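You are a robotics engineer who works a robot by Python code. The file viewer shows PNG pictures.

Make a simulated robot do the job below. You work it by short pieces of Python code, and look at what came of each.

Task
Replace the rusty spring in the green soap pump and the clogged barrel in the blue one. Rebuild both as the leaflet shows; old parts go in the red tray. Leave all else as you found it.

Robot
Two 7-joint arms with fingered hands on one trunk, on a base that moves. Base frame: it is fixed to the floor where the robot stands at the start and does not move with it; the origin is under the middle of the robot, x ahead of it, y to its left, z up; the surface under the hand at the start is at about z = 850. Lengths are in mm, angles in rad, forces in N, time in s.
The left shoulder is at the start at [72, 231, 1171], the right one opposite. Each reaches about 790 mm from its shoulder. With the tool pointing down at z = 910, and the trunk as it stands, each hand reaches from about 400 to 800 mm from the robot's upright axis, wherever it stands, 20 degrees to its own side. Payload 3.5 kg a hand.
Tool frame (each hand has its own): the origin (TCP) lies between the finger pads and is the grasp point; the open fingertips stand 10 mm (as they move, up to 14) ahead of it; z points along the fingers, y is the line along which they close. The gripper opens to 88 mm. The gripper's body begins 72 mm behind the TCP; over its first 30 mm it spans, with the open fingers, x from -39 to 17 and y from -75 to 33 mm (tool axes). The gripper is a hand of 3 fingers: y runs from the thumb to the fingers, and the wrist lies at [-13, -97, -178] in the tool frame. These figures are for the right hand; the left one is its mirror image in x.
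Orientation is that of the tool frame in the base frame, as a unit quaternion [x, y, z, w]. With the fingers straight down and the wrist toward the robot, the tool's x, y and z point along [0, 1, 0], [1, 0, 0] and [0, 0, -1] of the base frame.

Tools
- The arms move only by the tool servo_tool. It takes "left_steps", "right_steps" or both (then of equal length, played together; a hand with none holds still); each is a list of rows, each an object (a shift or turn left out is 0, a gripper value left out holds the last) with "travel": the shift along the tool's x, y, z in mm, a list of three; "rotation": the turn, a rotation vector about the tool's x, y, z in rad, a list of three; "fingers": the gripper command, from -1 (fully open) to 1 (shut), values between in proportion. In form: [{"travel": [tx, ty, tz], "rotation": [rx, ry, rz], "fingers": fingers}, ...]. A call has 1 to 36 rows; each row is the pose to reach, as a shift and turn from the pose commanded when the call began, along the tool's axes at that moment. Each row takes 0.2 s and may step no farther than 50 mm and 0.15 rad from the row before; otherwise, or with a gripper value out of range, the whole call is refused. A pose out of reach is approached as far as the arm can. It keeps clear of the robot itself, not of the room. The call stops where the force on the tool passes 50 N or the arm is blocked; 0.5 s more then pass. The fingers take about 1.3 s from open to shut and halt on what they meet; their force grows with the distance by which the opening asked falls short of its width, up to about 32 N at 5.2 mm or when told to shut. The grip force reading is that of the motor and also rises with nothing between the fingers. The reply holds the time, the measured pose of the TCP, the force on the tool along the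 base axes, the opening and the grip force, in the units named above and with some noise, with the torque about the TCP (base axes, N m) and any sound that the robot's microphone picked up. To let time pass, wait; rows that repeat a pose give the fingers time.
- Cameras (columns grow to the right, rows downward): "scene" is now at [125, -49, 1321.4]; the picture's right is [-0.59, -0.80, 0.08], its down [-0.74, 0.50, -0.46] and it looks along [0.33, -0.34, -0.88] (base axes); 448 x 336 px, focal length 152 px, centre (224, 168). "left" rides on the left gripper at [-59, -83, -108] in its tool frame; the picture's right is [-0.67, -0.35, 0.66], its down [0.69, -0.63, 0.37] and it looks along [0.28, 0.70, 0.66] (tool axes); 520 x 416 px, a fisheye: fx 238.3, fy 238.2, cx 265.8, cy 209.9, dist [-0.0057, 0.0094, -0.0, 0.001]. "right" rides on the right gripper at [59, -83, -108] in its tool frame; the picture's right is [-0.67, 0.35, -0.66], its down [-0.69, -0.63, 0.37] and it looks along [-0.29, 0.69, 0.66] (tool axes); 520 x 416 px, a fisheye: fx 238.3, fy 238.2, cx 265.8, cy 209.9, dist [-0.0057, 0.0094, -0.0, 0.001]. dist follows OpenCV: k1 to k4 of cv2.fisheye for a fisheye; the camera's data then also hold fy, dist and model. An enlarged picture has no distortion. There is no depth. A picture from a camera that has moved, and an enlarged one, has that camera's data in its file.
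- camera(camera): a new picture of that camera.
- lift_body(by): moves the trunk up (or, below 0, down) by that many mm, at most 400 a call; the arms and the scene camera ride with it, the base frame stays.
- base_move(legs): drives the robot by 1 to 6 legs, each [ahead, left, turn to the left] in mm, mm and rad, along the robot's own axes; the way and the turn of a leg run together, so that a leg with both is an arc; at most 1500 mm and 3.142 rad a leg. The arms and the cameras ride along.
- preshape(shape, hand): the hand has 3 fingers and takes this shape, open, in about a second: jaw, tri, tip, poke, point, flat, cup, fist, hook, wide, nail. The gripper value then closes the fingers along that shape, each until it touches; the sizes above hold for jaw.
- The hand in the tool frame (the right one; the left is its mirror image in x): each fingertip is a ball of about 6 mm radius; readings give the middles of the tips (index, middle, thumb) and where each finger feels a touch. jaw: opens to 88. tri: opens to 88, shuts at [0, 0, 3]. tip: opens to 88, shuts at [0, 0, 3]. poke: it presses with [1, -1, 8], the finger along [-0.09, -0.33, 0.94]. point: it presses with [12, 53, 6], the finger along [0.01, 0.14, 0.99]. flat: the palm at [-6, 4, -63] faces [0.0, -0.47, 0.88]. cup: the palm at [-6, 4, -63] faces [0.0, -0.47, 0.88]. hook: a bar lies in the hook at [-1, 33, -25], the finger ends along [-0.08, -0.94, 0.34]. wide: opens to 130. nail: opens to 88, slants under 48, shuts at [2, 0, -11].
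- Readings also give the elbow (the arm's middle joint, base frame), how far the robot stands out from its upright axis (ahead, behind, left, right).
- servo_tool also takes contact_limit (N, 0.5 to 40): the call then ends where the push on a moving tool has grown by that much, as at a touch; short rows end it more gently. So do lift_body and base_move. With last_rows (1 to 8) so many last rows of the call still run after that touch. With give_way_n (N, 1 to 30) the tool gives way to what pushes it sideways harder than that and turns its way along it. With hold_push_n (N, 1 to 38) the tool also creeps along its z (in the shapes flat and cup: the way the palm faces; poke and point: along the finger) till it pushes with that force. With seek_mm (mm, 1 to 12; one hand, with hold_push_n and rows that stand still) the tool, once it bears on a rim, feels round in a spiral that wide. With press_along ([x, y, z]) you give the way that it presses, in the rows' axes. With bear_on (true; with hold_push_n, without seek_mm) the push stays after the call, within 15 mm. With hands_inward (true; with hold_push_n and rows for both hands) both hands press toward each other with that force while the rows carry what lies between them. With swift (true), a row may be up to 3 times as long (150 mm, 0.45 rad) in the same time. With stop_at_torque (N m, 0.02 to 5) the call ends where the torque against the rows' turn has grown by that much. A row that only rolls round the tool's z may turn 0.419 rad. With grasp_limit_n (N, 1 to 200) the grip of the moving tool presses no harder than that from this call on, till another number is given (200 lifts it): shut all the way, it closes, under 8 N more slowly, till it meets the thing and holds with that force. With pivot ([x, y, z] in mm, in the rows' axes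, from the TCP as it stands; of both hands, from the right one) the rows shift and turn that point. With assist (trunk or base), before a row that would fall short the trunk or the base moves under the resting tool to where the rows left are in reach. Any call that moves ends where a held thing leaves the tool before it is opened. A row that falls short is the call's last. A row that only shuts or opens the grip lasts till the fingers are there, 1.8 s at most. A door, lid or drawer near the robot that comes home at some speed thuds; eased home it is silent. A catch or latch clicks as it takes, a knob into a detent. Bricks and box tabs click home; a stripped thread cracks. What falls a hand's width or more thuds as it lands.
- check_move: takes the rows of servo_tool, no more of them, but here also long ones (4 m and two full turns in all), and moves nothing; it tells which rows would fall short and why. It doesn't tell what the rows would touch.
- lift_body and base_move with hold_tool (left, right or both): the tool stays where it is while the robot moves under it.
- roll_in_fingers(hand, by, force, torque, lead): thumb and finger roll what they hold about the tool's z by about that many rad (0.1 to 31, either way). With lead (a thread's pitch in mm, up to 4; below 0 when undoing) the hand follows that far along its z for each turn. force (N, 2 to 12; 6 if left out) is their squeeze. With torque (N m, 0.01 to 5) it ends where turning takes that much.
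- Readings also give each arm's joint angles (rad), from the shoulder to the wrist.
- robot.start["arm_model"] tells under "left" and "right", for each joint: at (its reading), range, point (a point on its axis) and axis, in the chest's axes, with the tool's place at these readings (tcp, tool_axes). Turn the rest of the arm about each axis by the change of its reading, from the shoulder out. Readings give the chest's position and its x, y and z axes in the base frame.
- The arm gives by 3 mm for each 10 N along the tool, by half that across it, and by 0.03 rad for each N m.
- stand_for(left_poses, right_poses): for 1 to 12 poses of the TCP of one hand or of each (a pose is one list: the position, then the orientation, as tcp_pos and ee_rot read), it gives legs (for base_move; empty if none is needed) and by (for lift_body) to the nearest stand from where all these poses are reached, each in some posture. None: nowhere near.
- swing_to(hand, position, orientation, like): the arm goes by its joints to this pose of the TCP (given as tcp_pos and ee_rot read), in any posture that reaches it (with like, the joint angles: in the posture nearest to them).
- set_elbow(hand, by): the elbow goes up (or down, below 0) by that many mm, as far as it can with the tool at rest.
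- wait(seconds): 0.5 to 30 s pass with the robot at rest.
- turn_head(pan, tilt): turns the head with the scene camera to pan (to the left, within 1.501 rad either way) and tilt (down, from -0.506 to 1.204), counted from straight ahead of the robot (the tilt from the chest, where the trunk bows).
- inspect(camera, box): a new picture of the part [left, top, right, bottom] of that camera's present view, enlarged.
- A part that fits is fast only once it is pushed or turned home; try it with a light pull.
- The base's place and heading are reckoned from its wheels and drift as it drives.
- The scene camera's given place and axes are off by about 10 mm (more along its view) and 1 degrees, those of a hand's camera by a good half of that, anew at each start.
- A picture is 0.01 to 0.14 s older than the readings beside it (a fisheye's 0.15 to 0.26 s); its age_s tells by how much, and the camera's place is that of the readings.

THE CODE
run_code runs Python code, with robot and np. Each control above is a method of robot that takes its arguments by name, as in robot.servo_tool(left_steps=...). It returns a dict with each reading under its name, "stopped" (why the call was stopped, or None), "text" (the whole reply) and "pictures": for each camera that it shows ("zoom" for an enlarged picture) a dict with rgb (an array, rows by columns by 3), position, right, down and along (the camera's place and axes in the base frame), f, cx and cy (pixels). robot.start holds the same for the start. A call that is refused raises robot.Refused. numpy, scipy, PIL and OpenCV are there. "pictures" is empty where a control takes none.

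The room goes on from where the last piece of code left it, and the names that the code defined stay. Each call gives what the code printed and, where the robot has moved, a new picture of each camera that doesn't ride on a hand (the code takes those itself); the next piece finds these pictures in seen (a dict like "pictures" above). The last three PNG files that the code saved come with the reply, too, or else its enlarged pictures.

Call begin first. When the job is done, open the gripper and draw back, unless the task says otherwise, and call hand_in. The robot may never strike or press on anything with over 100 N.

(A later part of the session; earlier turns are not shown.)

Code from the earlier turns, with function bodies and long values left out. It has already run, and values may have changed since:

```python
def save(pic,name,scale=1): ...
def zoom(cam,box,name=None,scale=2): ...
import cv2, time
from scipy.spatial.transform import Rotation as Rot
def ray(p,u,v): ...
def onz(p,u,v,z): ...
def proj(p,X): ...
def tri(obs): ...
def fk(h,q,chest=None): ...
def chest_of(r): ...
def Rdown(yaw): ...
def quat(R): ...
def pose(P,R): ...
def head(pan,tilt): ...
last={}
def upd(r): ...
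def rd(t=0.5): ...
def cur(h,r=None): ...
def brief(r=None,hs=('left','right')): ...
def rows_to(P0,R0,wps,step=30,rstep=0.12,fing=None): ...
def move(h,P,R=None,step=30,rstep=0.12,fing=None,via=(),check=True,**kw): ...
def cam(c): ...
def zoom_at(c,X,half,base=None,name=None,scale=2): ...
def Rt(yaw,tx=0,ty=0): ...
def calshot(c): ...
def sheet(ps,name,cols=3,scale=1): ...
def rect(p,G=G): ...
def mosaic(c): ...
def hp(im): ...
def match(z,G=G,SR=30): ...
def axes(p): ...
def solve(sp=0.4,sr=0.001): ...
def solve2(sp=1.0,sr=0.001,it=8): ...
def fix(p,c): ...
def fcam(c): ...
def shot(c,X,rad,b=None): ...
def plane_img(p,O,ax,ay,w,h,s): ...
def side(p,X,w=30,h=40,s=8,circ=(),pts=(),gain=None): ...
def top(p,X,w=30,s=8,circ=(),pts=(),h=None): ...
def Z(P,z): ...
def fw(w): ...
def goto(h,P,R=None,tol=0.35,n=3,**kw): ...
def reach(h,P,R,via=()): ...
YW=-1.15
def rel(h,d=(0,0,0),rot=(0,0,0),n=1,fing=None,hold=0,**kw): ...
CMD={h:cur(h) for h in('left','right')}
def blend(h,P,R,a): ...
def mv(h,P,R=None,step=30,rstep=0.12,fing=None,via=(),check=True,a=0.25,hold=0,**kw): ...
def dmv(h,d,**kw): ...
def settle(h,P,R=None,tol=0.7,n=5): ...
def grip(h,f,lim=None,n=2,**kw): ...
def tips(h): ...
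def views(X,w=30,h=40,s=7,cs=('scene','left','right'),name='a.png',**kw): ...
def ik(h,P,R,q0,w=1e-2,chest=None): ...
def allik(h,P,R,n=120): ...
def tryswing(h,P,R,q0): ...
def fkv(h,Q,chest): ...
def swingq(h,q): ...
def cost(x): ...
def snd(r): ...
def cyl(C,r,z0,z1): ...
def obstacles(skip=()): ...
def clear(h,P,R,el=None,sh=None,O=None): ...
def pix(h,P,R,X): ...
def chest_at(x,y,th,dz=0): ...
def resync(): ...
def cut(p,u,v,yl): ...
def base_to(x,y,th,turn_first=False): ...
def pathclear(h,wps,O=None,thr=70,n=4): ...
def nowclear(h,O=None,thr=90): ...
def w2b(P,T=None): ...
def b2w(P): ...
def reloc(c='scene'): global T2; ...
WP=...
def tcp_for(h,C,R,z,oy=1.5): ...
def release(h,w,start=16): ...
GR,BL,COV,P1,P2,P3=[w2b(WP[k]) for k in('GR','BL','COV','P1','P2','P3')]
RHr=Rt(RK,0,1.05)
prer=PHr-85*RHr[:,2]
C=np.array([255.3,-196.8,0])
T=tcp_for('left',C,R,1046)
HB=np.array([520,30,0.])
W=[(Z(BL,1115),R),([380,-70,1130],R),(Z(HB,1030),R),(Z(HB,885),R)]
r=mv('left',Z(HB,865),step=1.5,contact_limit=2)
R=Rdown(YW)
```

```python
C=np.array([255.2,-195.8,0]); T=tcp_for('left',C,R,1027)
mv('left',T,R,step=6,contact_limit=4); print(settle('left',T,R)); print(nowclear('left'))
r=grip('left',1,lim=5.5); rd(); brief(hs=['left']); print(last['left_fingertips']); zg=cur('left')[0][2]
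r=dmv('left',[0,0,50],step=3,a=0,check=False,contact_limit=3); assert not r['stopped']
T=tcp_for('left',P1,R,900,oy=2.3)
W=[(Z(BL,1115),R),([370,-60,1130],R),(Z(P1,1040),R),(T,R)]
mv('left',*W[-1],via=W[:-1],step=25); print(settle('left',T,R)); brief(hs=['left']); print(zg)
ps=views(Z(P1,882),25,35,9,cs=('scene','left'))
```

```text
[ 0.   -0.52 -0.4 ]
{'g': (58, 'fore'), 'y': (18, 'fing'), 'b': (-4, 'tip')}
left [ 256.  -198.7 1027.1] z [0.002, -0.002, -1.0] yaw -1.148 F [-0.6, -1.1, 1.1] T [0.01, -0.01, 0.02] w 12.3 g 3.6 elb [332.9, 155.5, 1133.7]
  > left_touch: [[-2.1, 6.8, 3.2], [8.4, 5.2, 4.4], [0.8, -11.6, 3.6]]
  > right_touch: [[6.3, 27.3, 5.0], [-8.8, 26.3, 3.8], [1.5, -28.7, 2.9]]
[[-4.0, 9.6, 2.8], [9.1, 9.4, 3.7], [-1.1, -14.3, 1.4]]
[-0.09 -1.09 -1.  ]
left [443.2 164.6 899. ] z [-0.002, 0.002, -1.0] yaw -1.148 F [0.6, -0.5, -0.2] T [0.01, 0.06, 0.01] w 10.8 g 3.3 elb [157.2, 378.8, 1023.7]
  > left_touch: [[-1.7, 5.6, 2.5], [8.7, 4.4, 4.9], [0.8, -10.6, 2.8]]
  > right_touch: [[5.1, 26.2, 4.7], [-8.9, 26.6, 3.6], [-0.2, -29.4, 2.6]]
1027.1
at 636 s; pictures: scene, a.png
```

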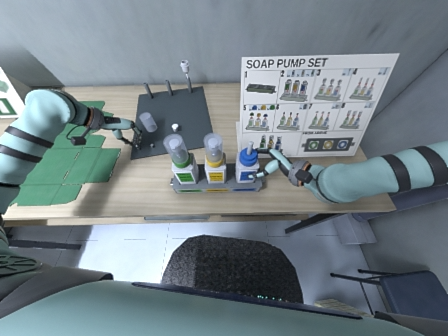

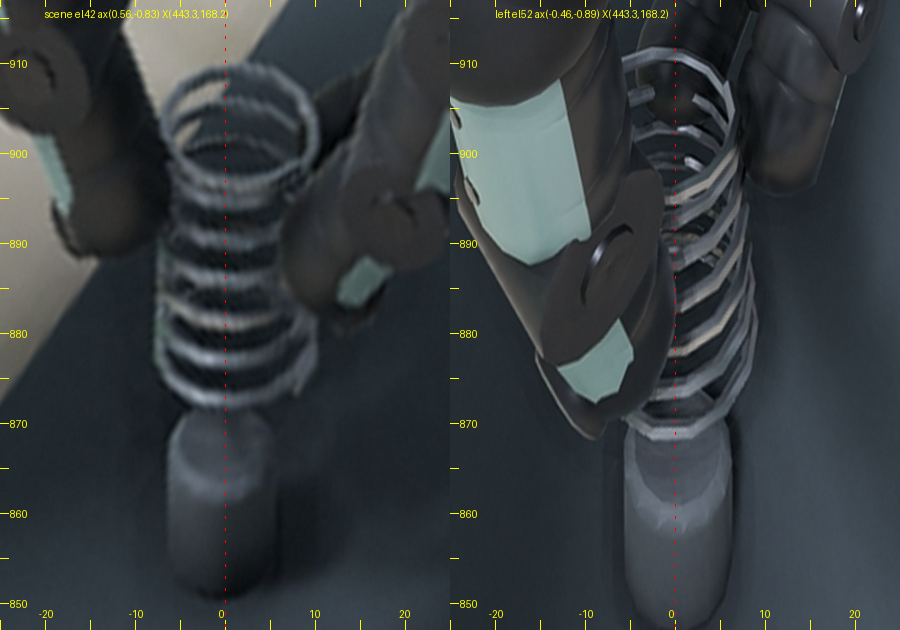

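```python
T=np.array([441.9,165.6,890])
mv('left',T,R,step=3,check=False); print(settle('left',T,R,tol=0.6,n=3))
r=mv('left',Z(T,876),step=1.2,contact_limit=1.5,a=0); rd(); brief(hs=['left'])
ps=views(Z(P1,875),25,30,9,cs=('scene','left'))
```

```text
[ 0.4  0.2 -0.2]
STOPPED stopped in row 12 (left hand): the force on the tool changed by as much as was asked; the commanded pose now lies on the row's line, as far along as the tool got
left [440.7 165.6 879.2] z [0.006, -0.001, -1.0] yaw -1.156 F [-0.3, -0.1, 1.2] T [-0.01, 0.04, -0.01] w 10.6 g 4.0 elb [153.0, 375.0, 1014.3]
  > left_touch: [[-2.0, 6.2, 2.5], [8.1, 4.9, 3.5], [0.8, -11.3, 3.1]]
  > right_touch: [[5.3, 27.1, 4.7], [-9.3, 27.8, 4.3], [0.0, -28.8, 2.4]]
at 644 s; pictures: scene, a.png
```

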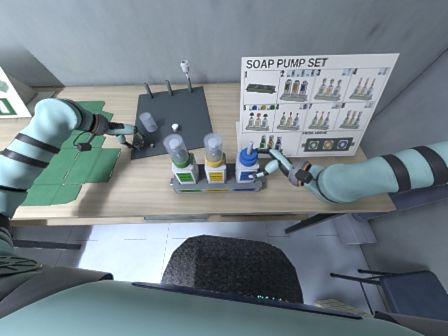

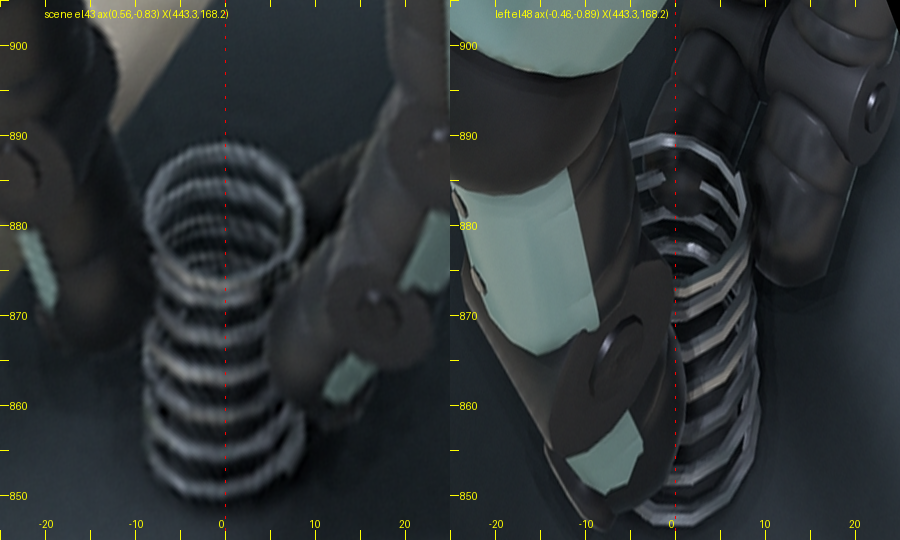

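```python
CMD['left']=(CMD['left'][0],R); release('left',36,15)
dmv('left',[0,0,45],step=8); rd()
ps=views(Z(P1,872),25,30,9,cs=('scene','left'),name='b.png',circ=[(Z(P1,857),8.7),(Z(P1,880),8.7)])
CMD['right']=(CMD['right'][0],RHr); release('right',88,62); grip('right',-1)
ROBS=Z(BL,942)-125*RHr[:,2]+[5,0,-5]
print(reach('right',ROBS,RHr))
mv('right',prer,RHr,step=12); mv('right',ROBS,RHr,step=12,fing=fw(20)); rd(); brief(hs=['right']); print(last['right_joint angles'],nowclear('right'))
R=Rdown(-0.9)
mv('left',Z(BL,1090),R,via=[(Z(P1,1040),Rdown(YW)),([370,-60,1130],R),(Z(BL,1120),R)],step=25,fing=fw(66)); print(settle('left',Z(BL,1090),R))
for yw in (-0.3,0.3,0.6):
    W=[(Z(BL,992),R),(Z(BL,992),Rdown(yw))]
    print(yw,reach('left',*W[1],via=W[:1]),pathclear('left',W))
ps=views(Z(BL,1005),35,50,7,circ=[(Z(BL,996),23.5),(Z(BL,975),23.5)])
```

```text
every row is in reach
right [ 245.7 -304.1  999.3] z [0.113, 0.861, -0.496] yaw -0.131 F [0.3, 0.6, -0.5] T [0.01, -0.02, -0.01] w 18.7 g 0.1 elb [-58.8, -618.6, 1218.2]
[1.566, 1.642, -1.819, 2.426, 2.292, 0.173, 0.302] {'b': (69, 'tip')}
[0.56 1.02 0.6 ]
-0.3 every row is in reach {'y': (3, 'body', [256.0, -195.0, 992.0]), 'b': (-21, 'body', [256.0, -195.0, 992.0]), 'g': (38, 'fore', [256.0, -195.0, 992.0])}
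0.3 every row is in reach {'y': (3, 'body', [256.0, -195.0, 992.0]), 'b': (-21, 'body', [256.0, -195.0, 992.0]), 'g': (38, 'fore', [256.0, -195.0, 992.0])}
0.6 every row is in reach {'y': (3, 'body', [256.0, -195.0, 992.0]), 'b': (-21, 'body', [256.0, -195.0, 992.0]), 'g': (38, 'fore', [256.0, -195.0, 992.0])}
at 674 s; pictures: scene, b.png, a.png
```

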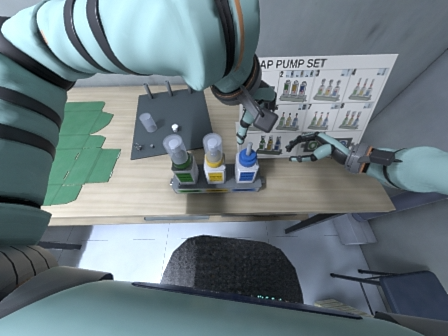

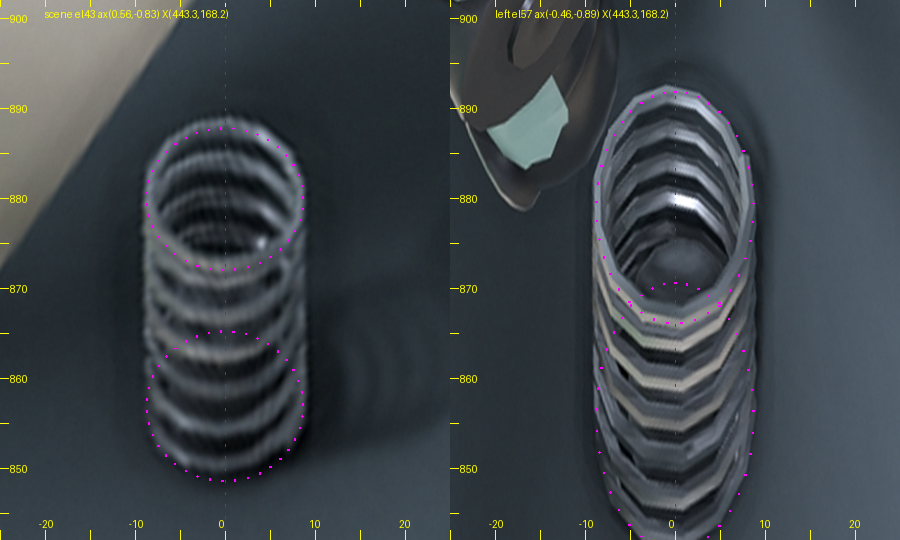

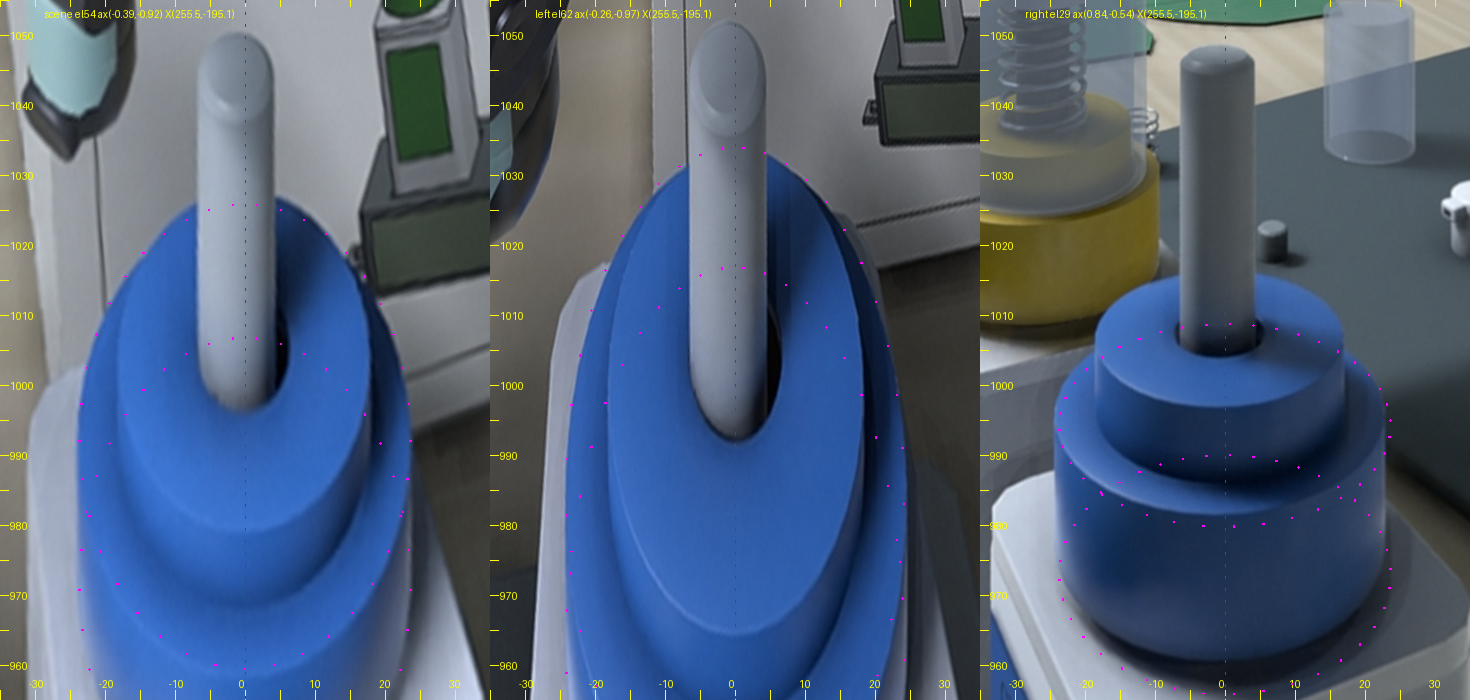

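```python
COLREF=ps
BL=np.array([255.1,-194.8,0]); WP['BL']=b2w(BL); WP['P1']=b2w(np.array([443.6,168.3,0]))
R=Rdown(-0.7); T=tcp_for('left',BL,R,992,oy=1.0)
mv('left',Z(T,1070),R,step=10)
r=mv('left',T,R,step=5,contact_limit=3); print(settle('left',T,R)); brief(hs=['left']); print(nowclear('left'))
ps=views(Z(BL,1020),65,75,4)
save(fcam('right'),'b.png',2)
```

```text
[0.18 0.51 0.1 ]
left [ 255.4 -195.7  992.1] z [-0.002, 0.004, -1.0] yaw -0.695 F [0.1, -0.3, -0.2] T [-0.02, -0.02, -0.01] w 66.2 g 0.0 elb [334.0, 126.6, 1164.8]
{'g': (55, 'fore'), 'y': (6, 'body'), 'b': (-21, 'body')}
at 680 s; pictures: scene, a.png, b.png
```

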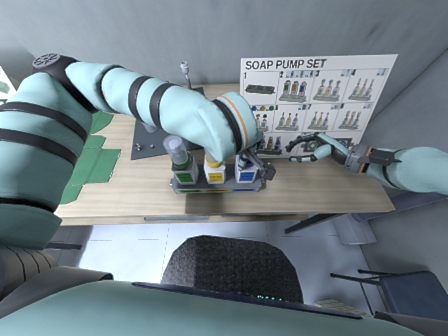

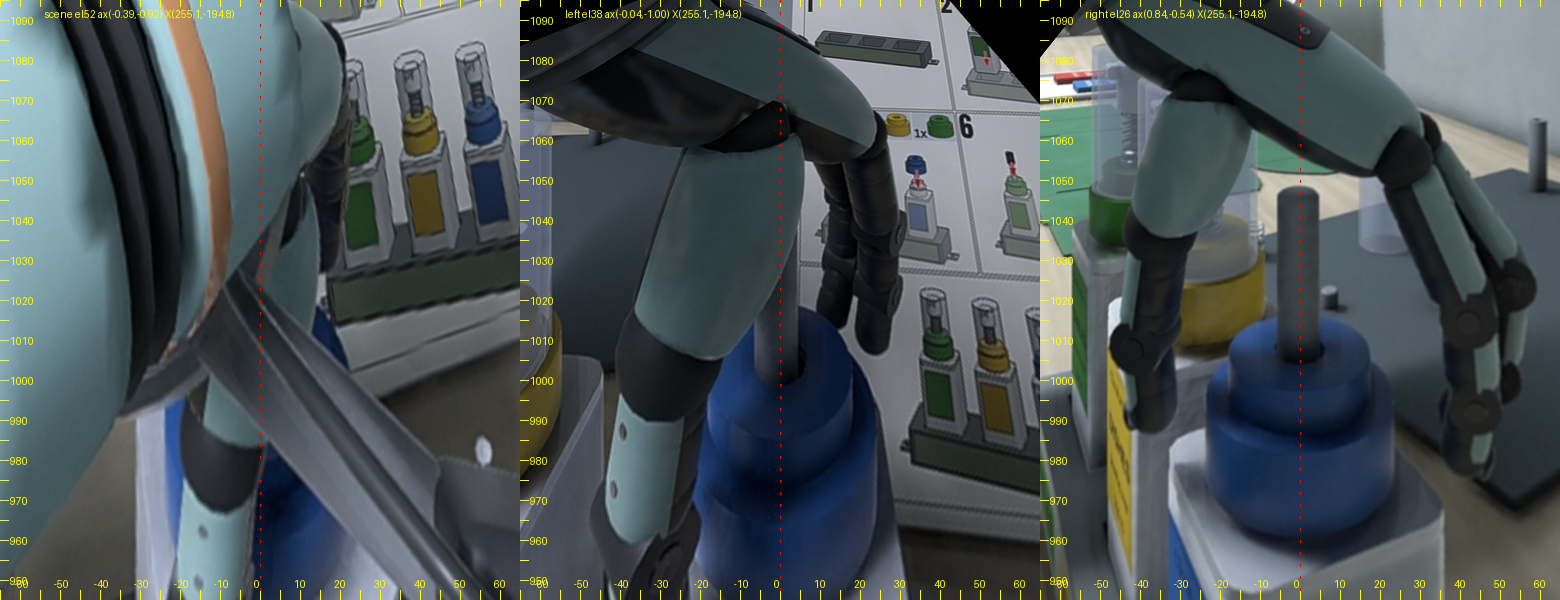

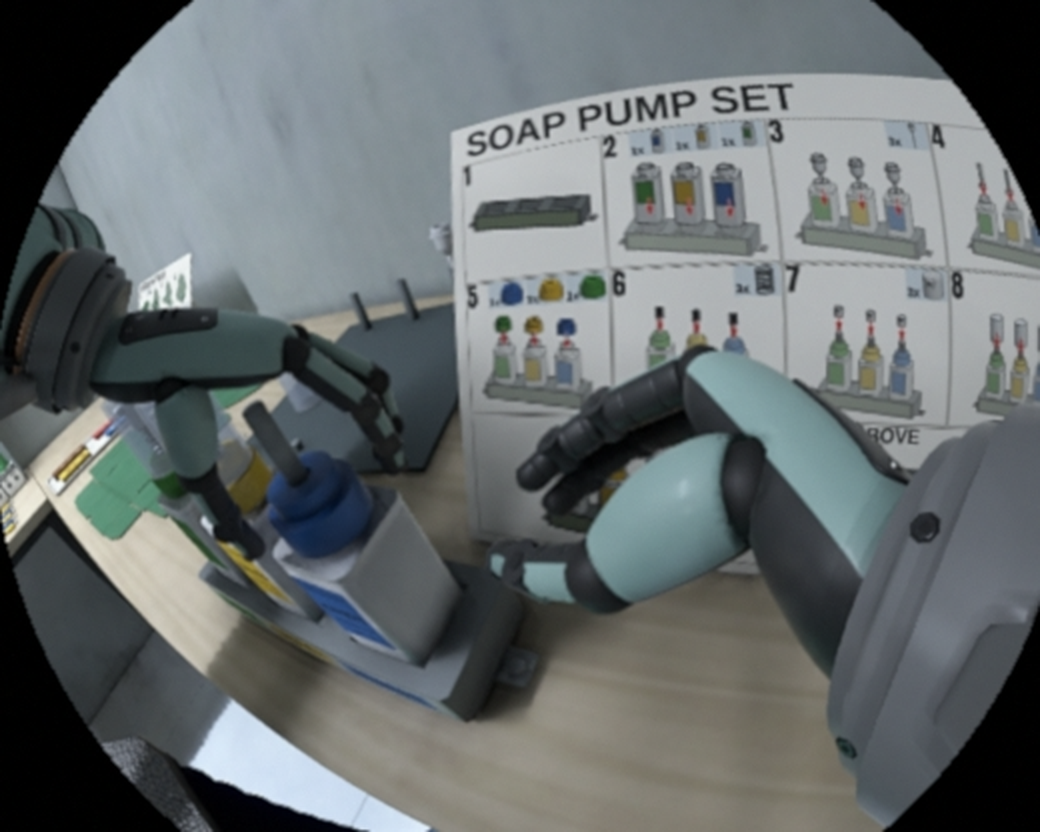

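```python
r=grip('left',1,lim=20); rd(); brief(hs=['left']); print(last['left_fingertips'])
def yaw_of(h): R=CMD[h][1]; return np.arctan2(R[1,1],R[0,1])
def turn(h,C,da,dz=0,rstep=0.1,**kw):
    P0,R0=CMD[h]; n=max(1,int(np.ceil(abs(da)/rstep))); W=[]
    for i in range(1,n+1):
        Rz=Rot.from_rotvec([0,0,da*i/n]).as_matrix(); c=Z(C,P0[2])
        W.append((c+Rz@(P0-c)+[0,0,dz*i/n],Rz@R0))
    return mv(h,*W[-1],via=W[:-1],rstep=0.149,a=0,**kw)
def tq(r,h='left'):
    P,R=cur(h,r); print(P,'yaw %.3f'%np.arctan2(R[1,1],R[0,1]),'F',r[h+'_ft_force'],'T',r[h+'_ft_torque'],'w',r[h+'_grip_width'],'g',r[h+'_gripper_force'],snd(r))
for i in range(6):
    r=turn('left',BL,0.06,0.03,check=False,hold=1); tq(r)
    if r['stopped'] or abs(r['left_ft_torque'][2])>0.9: break
print(last['left_fingertips'],last.get('left_touch'))
ps=views(Z(BL,1000),45,55,6,cs=('left','right'))
```

```text
left [ 255.5 -195.7  991.9] z [-0.002, 0.004, -1.0] yaw -0.695 F [0.0, -0.8, 0.5] T [0.01, 0.0, -0.04] w 35.9 g 19.8 elb [334.0, 126.6, 1164.8]
  > left_touch: [[-5.9, 21.2, 3.3], [7.3, 21.7, 3.4], [0.1, -23.8, 2.0]]
[[-4.9, 25.1, 3.6], [8.9, 24.2, 2.8], [0.1, -27.7, 2.7]]
[ 255.3 -195.4  992.1] yaw -0.644 F [-0.3, -0.6, 1.3] T [0.0, 0.01, -0.05] w 35.6 g 19.5 []
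[ 255.4 -195.9  991.9] yaw -0.584 F [0.1, -0.8, 0.4] T [-0.03, -0.02, -0.13] w 35.0 g 20.4 []
[ 256.5 -196.1  992.3] yaw -0.531 F [-0.4, -0.7, -0.3] T [-0.07, -0.01, -0.31] w 34.1 g 20.2 []
[ 256.7 -196.4  992.3] yaw -0.465 F [-0.9, 1.3, -0.2] T [-0.03, -0.01, -0.33] w 33.9 g 19.7 []
[ 256.6 -196.3  992.4] yaw -0.413 F [-0.4, 0.1, -0.4] T [-0.01, 0.0, -0.23] w 34.1 g 19.8 []
[ 257.2 -196.3  992.7] yaw -0.348 F [0.4, 1.7, 0.0] T [-0.03, 0.02, -0.13] w 34.1 g 20.4 []
[[-6.2, 24.0, 3.4], [9.7, 23.5, 3.3], [-1.9, -26.6, 1.8]] [[-6.3, 21.3, 2.5], [8.3, 20.5, 3.2], [-2.0, -23.9, 2.2]]
at 686 s; pictures: scene, a.png
```

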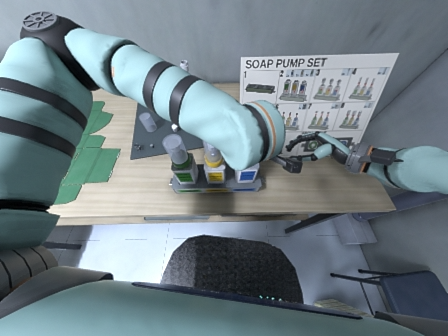

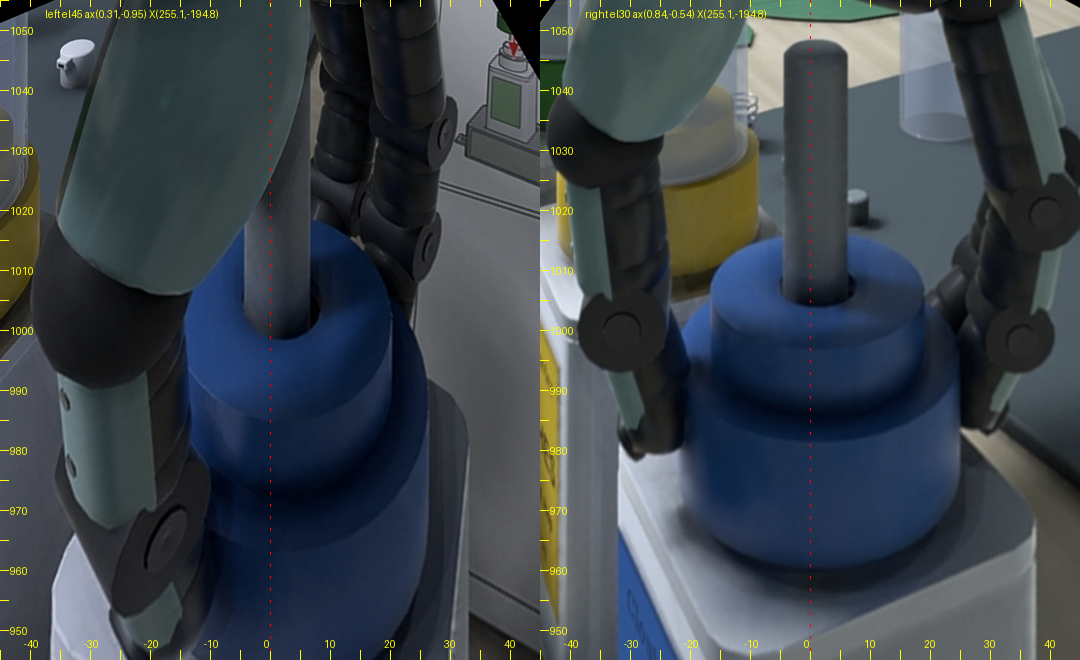

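```python
Y0,Y1=-0.7,0.55
total=0.35
r=turn('left',BL,Y1-yaw_of('left'),0.4,grasp_limit_n=14); tq(r); total+=0.9
hist=[COLREF[2]]
def regrip(yaw,z,lim=12,C=None):
    C=BL if C is None else C
    release('left',64,48)
    R=Rdown(yaw_of('left')); CMD['left']=(CMD['left'][0],R)
    mv('left',tcp_for('left',C,R,z,oy=1.0),R,check=False,a=0)
    turn('left',C,yaw-yaw_of('left'),0,rstep=0.14)
    blend('left',*CMD['left'],0.3)
    return grip('left',1,lim=lim)
z=992.5
for k in range(2):
    regrip(Y0,z); hist.append(shot('right',Z(BL,990),45))
    r=turn('left',BL,Y1-Y0,0.6); tq(r); total+=Y1-Y0; z+=0.6
    if r['stopped']: break
rd(); hist.append(shot('right',Z(BL,990),45)); print(total)
sheet([side(p,Z(BL,985),32,35,7) for p in hist],'a.png',4)
```

```text
[ 255.7 -195.   992.7] yaw 0.547 F [-0.4, 1.2, 2.1] T [0.02, 0.01, -0.02] w 36.4 g 14.3 []
[ 257.4 -194.8  992.6] yaw 0.553 F [0.2, 0.8, -0.3] T [0.03, 0.01, -0.07] w 37.7 g 12.1 []
[ 256.9 -194.4  994.4] yaw 0.547 F [-0.3, -0.4, -0.2] T [-0.04, 0.03, -0.02] w 38.7 g 8.1 []
3.75
at 709 s; pictures: scene, a.png
```

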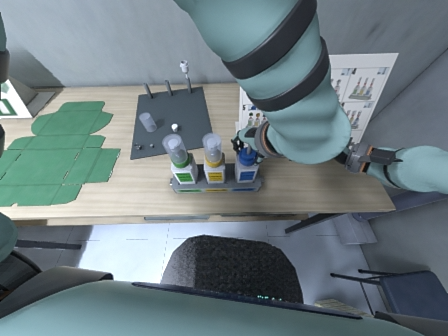

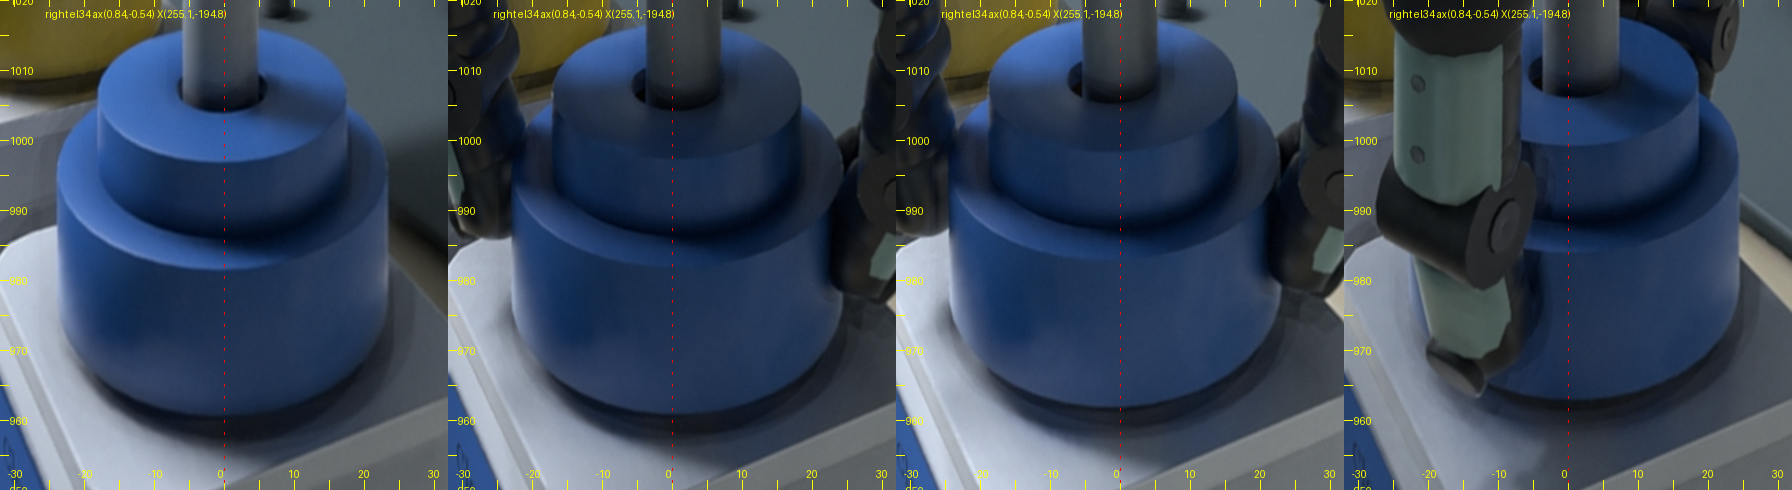

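```python
def trial(h='left',d=4):
    f0=rd(0.6)[h+'_ft_force'][2]; a=shot('right',Z(BL,980),55)
    dmv(h,[0,0,d],step=2,a=0,check=False); f1=rd(1.0)[h+'_ft_force'][2]; b=shot('right',Z(BL,980),55)
    # bottle motion from the label/shoulder corner region
    A=side(a,Z(BL,965),42,25,6); B=side(b,Z(BL,965),42,25,6)
    g=lambda im: cv2.cvtColor(im[30:,48:],cv2.COLOR_RGB2GRAY).astype(np.float32)
    Tm=g(A)[170:240,20:380]; c=cv2.matchTemplate(g(B)[120:255,10:390],Tm,cv2.TM_CCOEFF_NORMED); _,mx,_,(i,j)=cv2.minMaxLoc(c)
    up=(50-j)/6; print('trial: Fz',f0,f1,'bottle up %.1f'%up,'ncc %.2f'%mx)
    return up,A,B
out=[]
for k in range(4):
    up,A,B=trial(); out+=[A,B]
    if up<1.5: break
    dmv('left',[0,0,-4],step=2,a=0,check=False)
    regrip(Y0,z); r=turn('left',BL,Y1-Y0,0.75); tq(r); total+=Y1-Y0; z+=0.75
    if r['stopped'] or snd(r): break
print(total); sheet(out,'a.png',4)
```

```text
trial: Fz -0.2 -0.5 bottle up 4.5 ncc 0.99
[ 255.1 -194.8  994.3] yaw 0.549 F [0.0, 0.7, 0.2] T [-0.01, 0.0, -0.04] w 37.6 g 12.1 []
trial: Fz 0.7 -0.9 bottle up 4.3 ncc 0.99
[ 256.9 -195.   994.7] yaw 0.544 F [1.2, -1.0, 0.7] T [-0.02, 0.02, -0.05] w 37.7 g 12.0 []
trial: Fz 1.9 -0.4 bottle up 3.7 ncc 0.99
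[ 256.6 -196.7  995.2] yaw 0.549 F [0.9, 0.6, 1.4] T [0.02, -0.04, -0.06] w 37.4 g 10.2 []
trial: Fz 0.8 -0.8 bottle up 2.8 ncc 0.99
[ 254.9 -193.5  996.9] yaw 0.554 F [0.4, -1.0, 0.6] T [-0.02, 0.05, -0.05] w 38.1 g 11.7 []
8.75
at 762 s; pictures: scene
```

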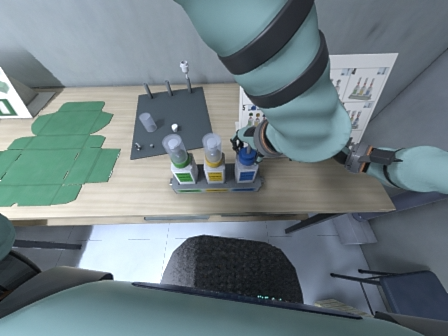

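```python
out=[]
for k in range(3):
    up,A,B=trial(); out=[A,B]
    if up<1.2: break
    dmv('left',[0,0,-4],step=2,a=0,check=False)
    regrip(Y0,z); r=turn('left',BL,Y1-Y0,0.75); tq(r); total+=Y1-Y0; z+=0.75
    if r['stopped'] or snd(r): break
print(total,up); rd()
p=shot('right',Z(BL,990),55)
sheet([side(COLREF[2],Z(BL,985),40,40,6),side(p,Z(BL,985),40,40,6)]+out,'c.png',4)
```

```text
trial: Fz 1.0 -1.6 bottle up 3.8 ncc 0.99
[ 254.6 -196.3  996.1] yaw 0.553 F [0.1, -0.2, 1.8] T [0.01, 0.01, -0.06] w 39.1 g 11.7 []
trial: Fz 1.6 -0.6 bottle up 4.2 ncc 0.99
[ 257.7 -195.1  997.7] yaw 0.551 F [0.7, 0.4, 1.3] T [0.03, -0.06, -0.02] w 37.9 g 11.8 []
trial: Fz 0.9 -0.8 bottle up 4.3 ncc 0.99
[ 256.1 -194.3  997.9] yaw 0.549 F [0.1, 0.7, 1.3] T [0.01, 0.02, -0.02] w 37.8 g 9.5 []
12.5 4.333333333333333
at 802 s; pictures: scene
```

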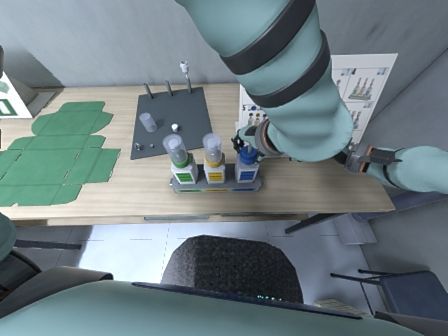

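```python
sheet([side(COLREF[2],Z(BL,985),40,40,6),side(p,Z(BL,985),40,40,6)]+out,'a.png',2)
```

```text
at 802 s; pictures: a.png
```

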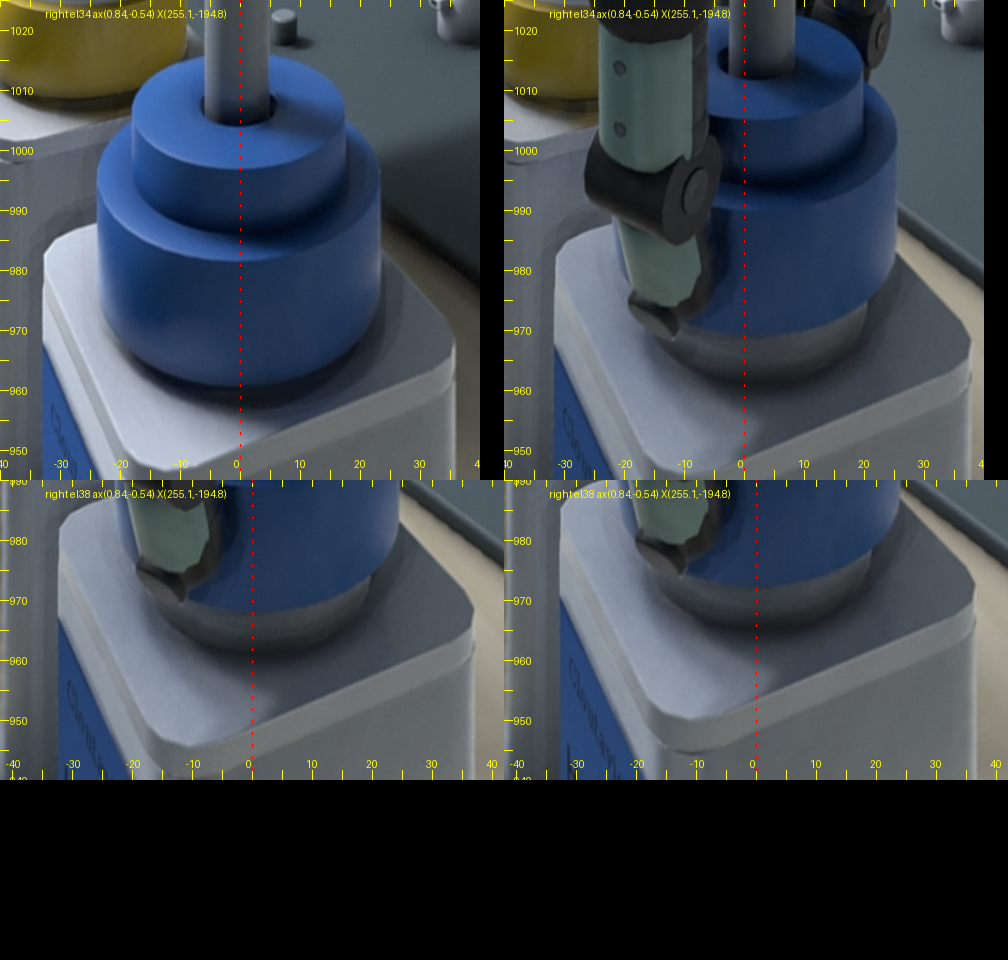

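```python
z=1000.5
for k in range(4):
    up,A,B=trial(); out=[A,B]
    if up<1.2: break
    dmv('left',[0,0,-4],step=2,a=0,check=False)
    regrip(Y0,z); r=turn('left',BL,Y1-Y0,0.8); tq(r); total+=Y1-Y0; z+=0.8
    if r['stopped'] or snd(r): break
print(total,up); rd()
p=shot('right',Z(BL,990),55)
sheet([side(p,Z(BL,985),40,40,6)]+out,'a.png',3)
```

```text
trial: Fz 1.0 -1.0 bottle up 2.2 ncc 1.00
[ 256.6 -197.2 1001.9] yaw 0.549 F [1.8, 0.7, 0.6] T [-0.01, -0.02, -0.04] w 38.6 g 8.7 []
trial: Fz 1.1 -0.7 bottle up 5.0 ncc 0.99
[ 257.6 -194.5 1001.3] yaw 0.553 F [0.1, 0.9, 0.4] T [-0.01, -0.06, -0.02] w 37.9 g 8.5 []
trial: Fz 1.3 -0.7 bottle up 4.8 ncc 0.99
[ 255.7 -197.7 1003.3] yaw 0.549 F [-1.0, -0.2, -1.0] T [-0.02, 0.01, -0.01] w 36.6 g 8.6 []
trial: Fz -0.6 -0.5 bottle up 0.5 ncc 0.96
16.25 0.5
at 844 s; pictures: scene, a.png
```

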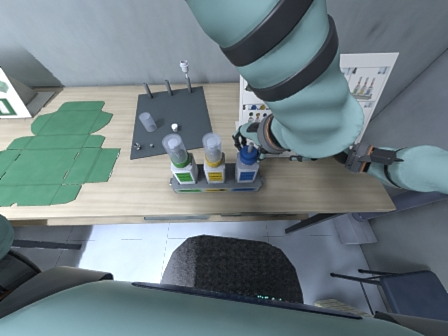

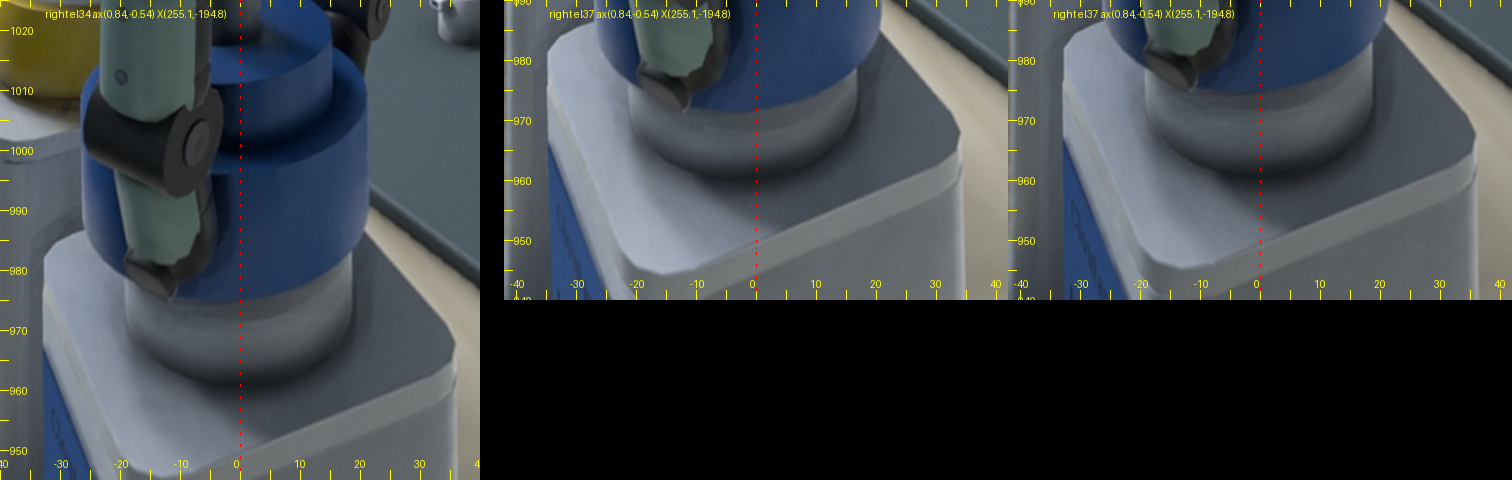

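```python
CMD['left']=(CMD['left'][0],Rdown(yaw_of('left')))
print(CMD['left'][0],cur('left')[0])
dmv('left',[1.2,-0.8,4],step=2,a=0,check=False)
r=dmv('left',[0,0,26],step=2.5,a=0,check=False,contact_limit=3); rd(); tq(last)
p1=shot('right',Z(BL,1015),70)
r=dmv('left',[0,0,45],step=3,a=0,check=False,contact_limit=3); rd(); tq(last)
p2=shot('right',Z(BL,1035),80)
sheet([side(p,Z(BL,1030),40,75,6) for p in(p1,p2)],'a.png',2)
```

```text
[ 256.95 -195.42 1006.9 ] [ 257.1 -197.8 1005.9]
[ 258.4 -198.5 1037.4] yaw 0.547 F [-1.2, 0.0, 0.7] T [-0.03, -0.02, -0.03] w 36.6 g 8.8 []
[ 257.2 -198.7 1082.1] yaw 0.547 F [0.2, -0.2, -1.2] T [0.01, 0.0, -0.04] w 36.6 g 8.1 []
at 852 s; pictures: scene, a.png
```

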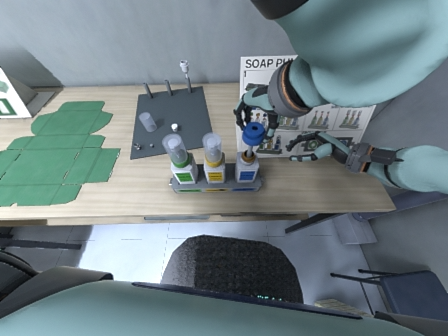

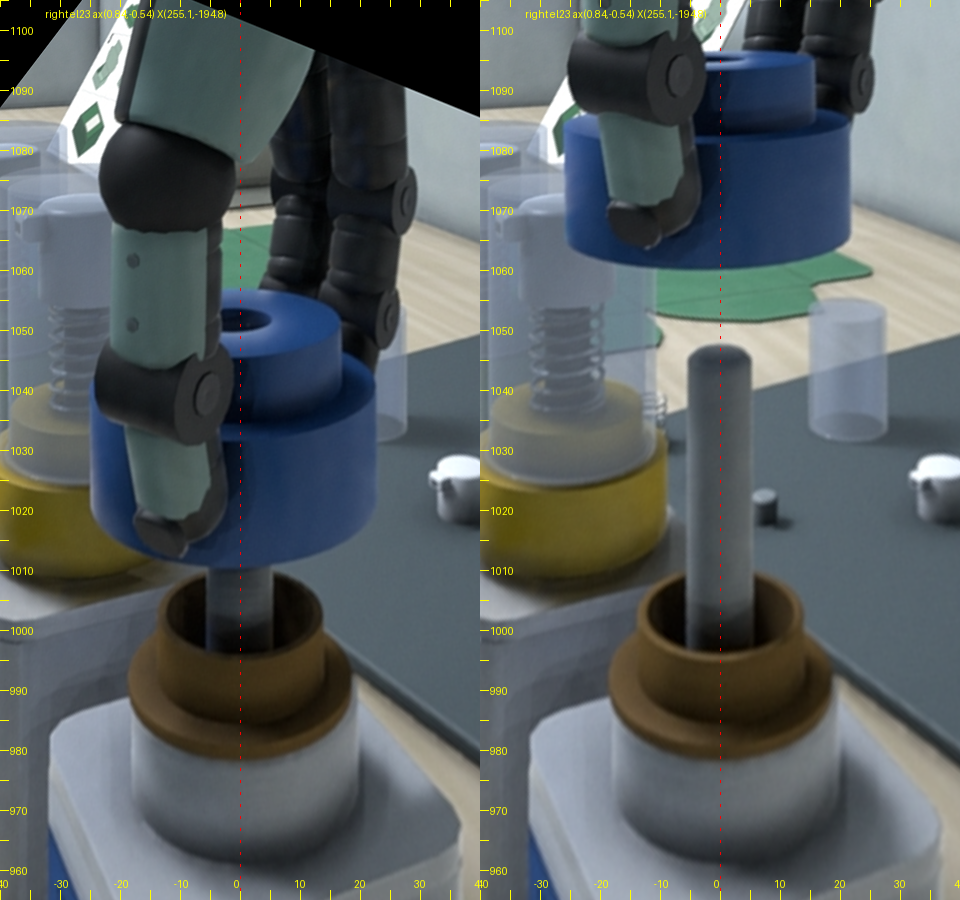

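```python
CL=np.array([490,-55,0.]); R=Rdown(-1.0)
W=[(Z(BL,1115),Rdown(0.4)),([290,-160,1125],Rdown(-0.7)),([400,-70,1125],R),(Z(CL,1030),R),(Z(CL,890),R)]
print(pathclear('left',W))
mv('left',*W[-1],via=W[:-1],step=25); rd(); print(nowclear('left'))
r=mv('left',Z(CL,870),step=1.5,contact_limit=2); rd(); brief(hs=['left'])
ps=views(Z(CL,872),40,35,7,cs=('scene','left'),name='b.png')
assert r['stopped'] and last['left_tcp_pos'][2]<880
CMD['left']=(CMD['left'][0],R); release('left',64,45)
dmv('left',[0,0,55],step=8); rd()
ps=views(Z(CL,872),40,35,7,cs=('scene','left'),circ=[(Z(CL,878),23.5)])
```

```text
{'y': (48, 'tip', [257.0, -196.0, 1090.0]), 'b': (20, 'tip', [257.0, -196.0, 1090.0]), 'g': (57, 'cam', [490.0, -55.0, 890.0]), 'table': (25, 'tip', [490.0, -55.0, 890.0])}
{'g': (57, 'cam'), 'table': (23, 'tip')}
STOPPED stopped in row 14 (left hand): the force on the tool changed by as much as was asked; the commanded pose now lies on the row's line, as far along as the tool got
left [489.3 -56.3 871.9] z [0.001, 0.002, -1.0] yaw -0.999 F [-0.5, -0.8, 0.2] T [0.01, 0.01, -0.06] w 36.1 g 8.3 elb [302.6, 263.2, 1149.4]
  > left_touch: [[-3.9, 17.3, 4.2], [8.9, 18.7, 3.2], [2.1, -26.4, 1.7]]
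at 868 s; pictures: scene, b.png, a.png
```

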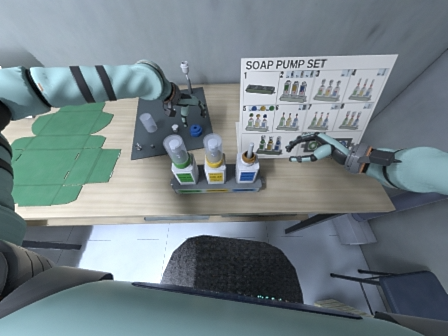

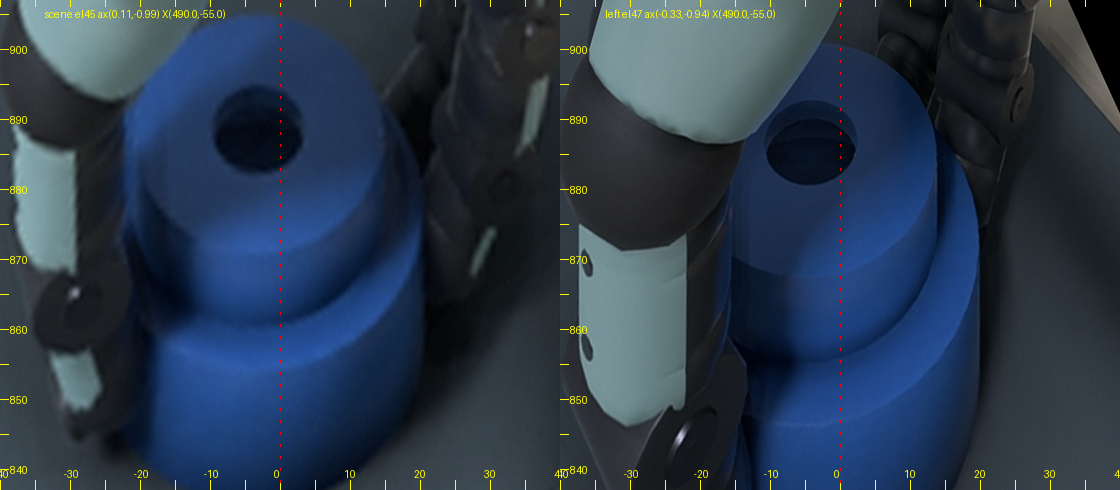

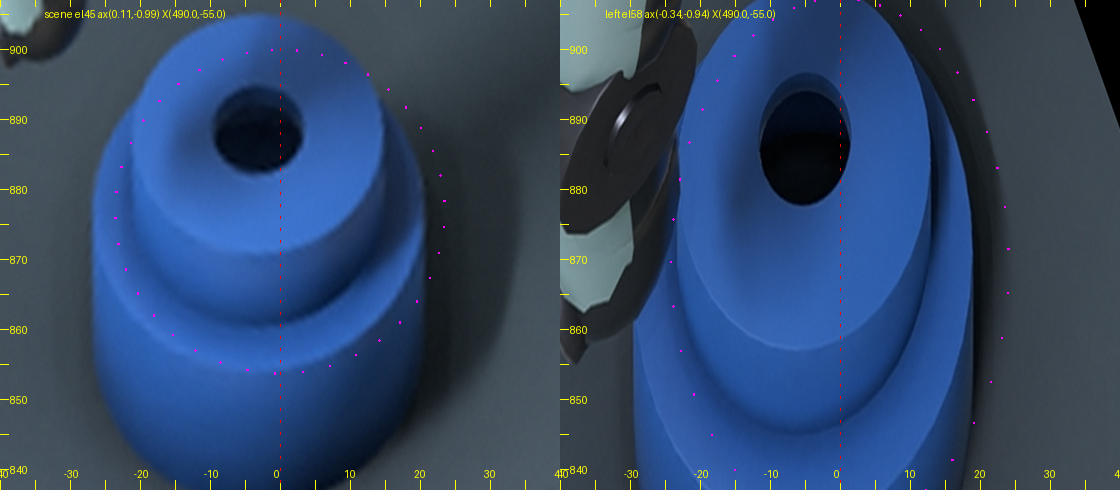

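```python
WP['CL']=b2w(np.array([492,-51.5,0]))
R=Rdown(YW)
mv('left',Z(BL,1075),R,via=[(Z(CL,1030),R),([390,-70,1125],R),(Z(BL,1115),R)],step=25,fing=fw(30)); print(settle('left',Z(BL,1075),R)); brief(hs=['left'])
ps=views(Z(BL,1015),25,45,9,circ=[(Z(BL,1003),14),(Z(BL,1045),5.5)])
```

```text
[-0.2  0.   0.4]
left [ 254.9 -194.8 1075.4] z [-0.003, -0.005, -1.0] yaw -1.148 F [0.0, 0.2, -1.2] T [0.02, 0.01, -0.02] w 30.4 g 0.0 elb [297.6, 175.1, 1297.9]
at 879 s; pictures: scene, a.png
```

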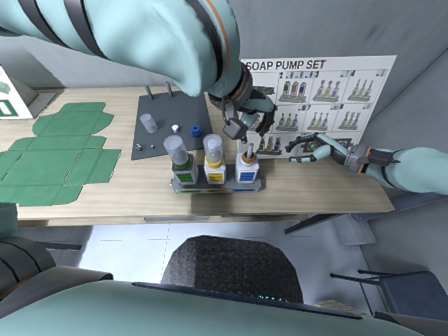

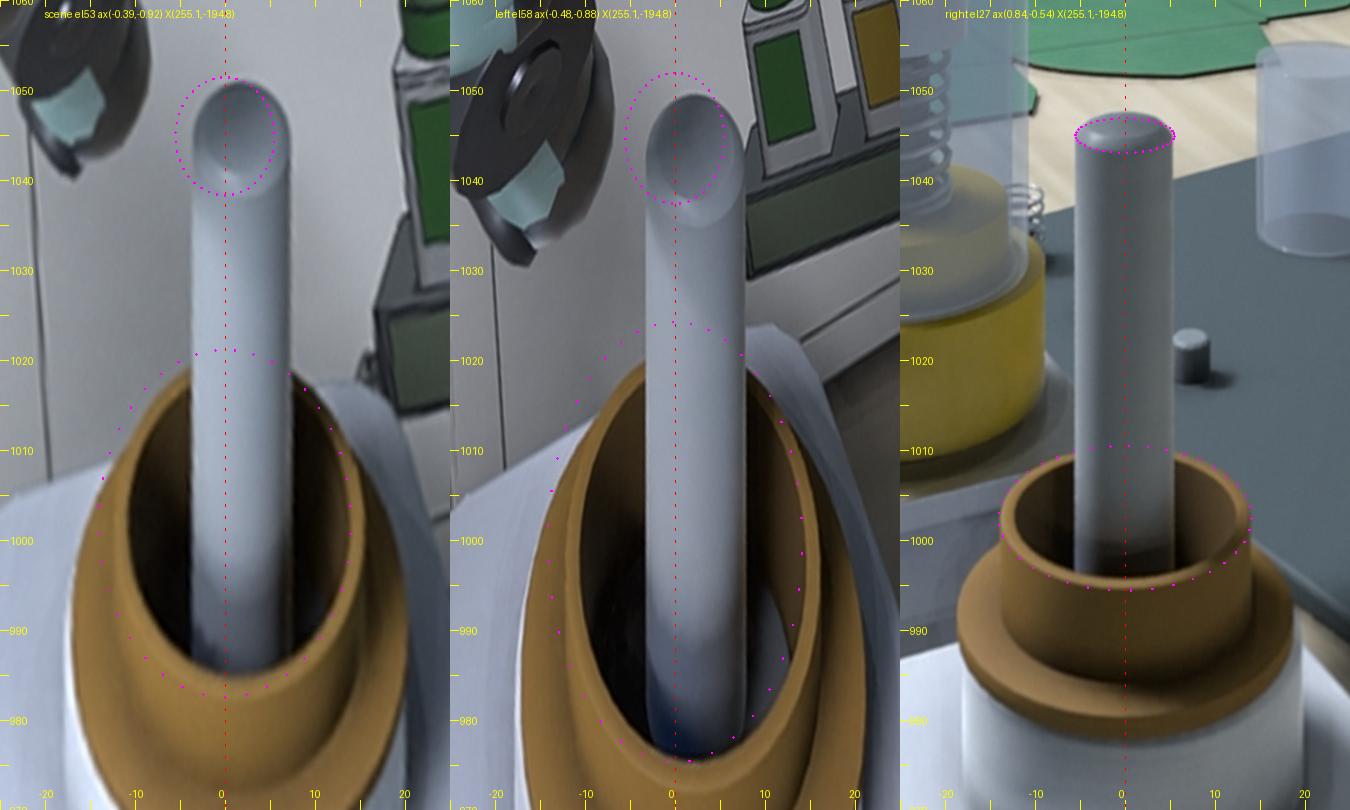

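```python
C=np.array([254.1,-196.3,0]); T=tcp_for('left',C,R,1036,oy=1.2)
mv('left',T,R,step=6,contact_limit=3); print(settle('left',T,R))
r=grip('left',1,lim=5.5); rd(1.0); brief(hs=['left']); print(last['left_fingertips']); zg=cur('left')[0][2]
r=dmv('left',[0,0,22],step=2,a=0,check=False,contact_limit=3); rd(); tq(last)
p1=shot('right',Z(BL,1015),70)
r=dmv('left',[0,0,28],step=2,a=0,check=False,contact_limit=3); rd(); tq(last); print(last['left_fingertips'])
p2=shot('right',Z(BL,1035),80); p3=shot('scene',Z(BL,1035),80)
sheet([side(p,Z(BL,1035),30,70,6) for p in(p1,p2,p3)],'a.png',3)
```

```text
[-0.18  1.6   0.5 ]
left [ 253.5 -196.2 1036.4] z [0.005, -0.003, -1.0] yaw -1.150 F [0.5, 0.3, 0.2] T [-0.03, -0.01, 0.02] w 5.2 g 5.3 elb [307.9, 163.9, 1277.9]
  > left_touch: [[-3.1, 3.2, 3.1], [6.1, 3.5, 3.0], [0.2, -5.8, 2.1]]
[[-5.5, 6.1, 3.4], [8.7, 6.2, 3.2], [0.3, -10.4, 1.4]]
[ 253.3 -198.6 1058. ] yaw -1.150 F [-0.2, 0.8, -0.7] T [0.01, 0.0, -0.02] w 5.3 g 4.6 []
[ 253.2 -198.1 1085.3] yaw -1.150 F [0.5, 0.3, 1.0] T [0.01, 0.0, 0.03] w 5.3 g 5.7 []
[[-4.8, 6.5, 3.3], [8.7, 6.2, 3.2], [0.3, -10.4, 1.4]]
at 897 s; pictures: scene, a.png
```

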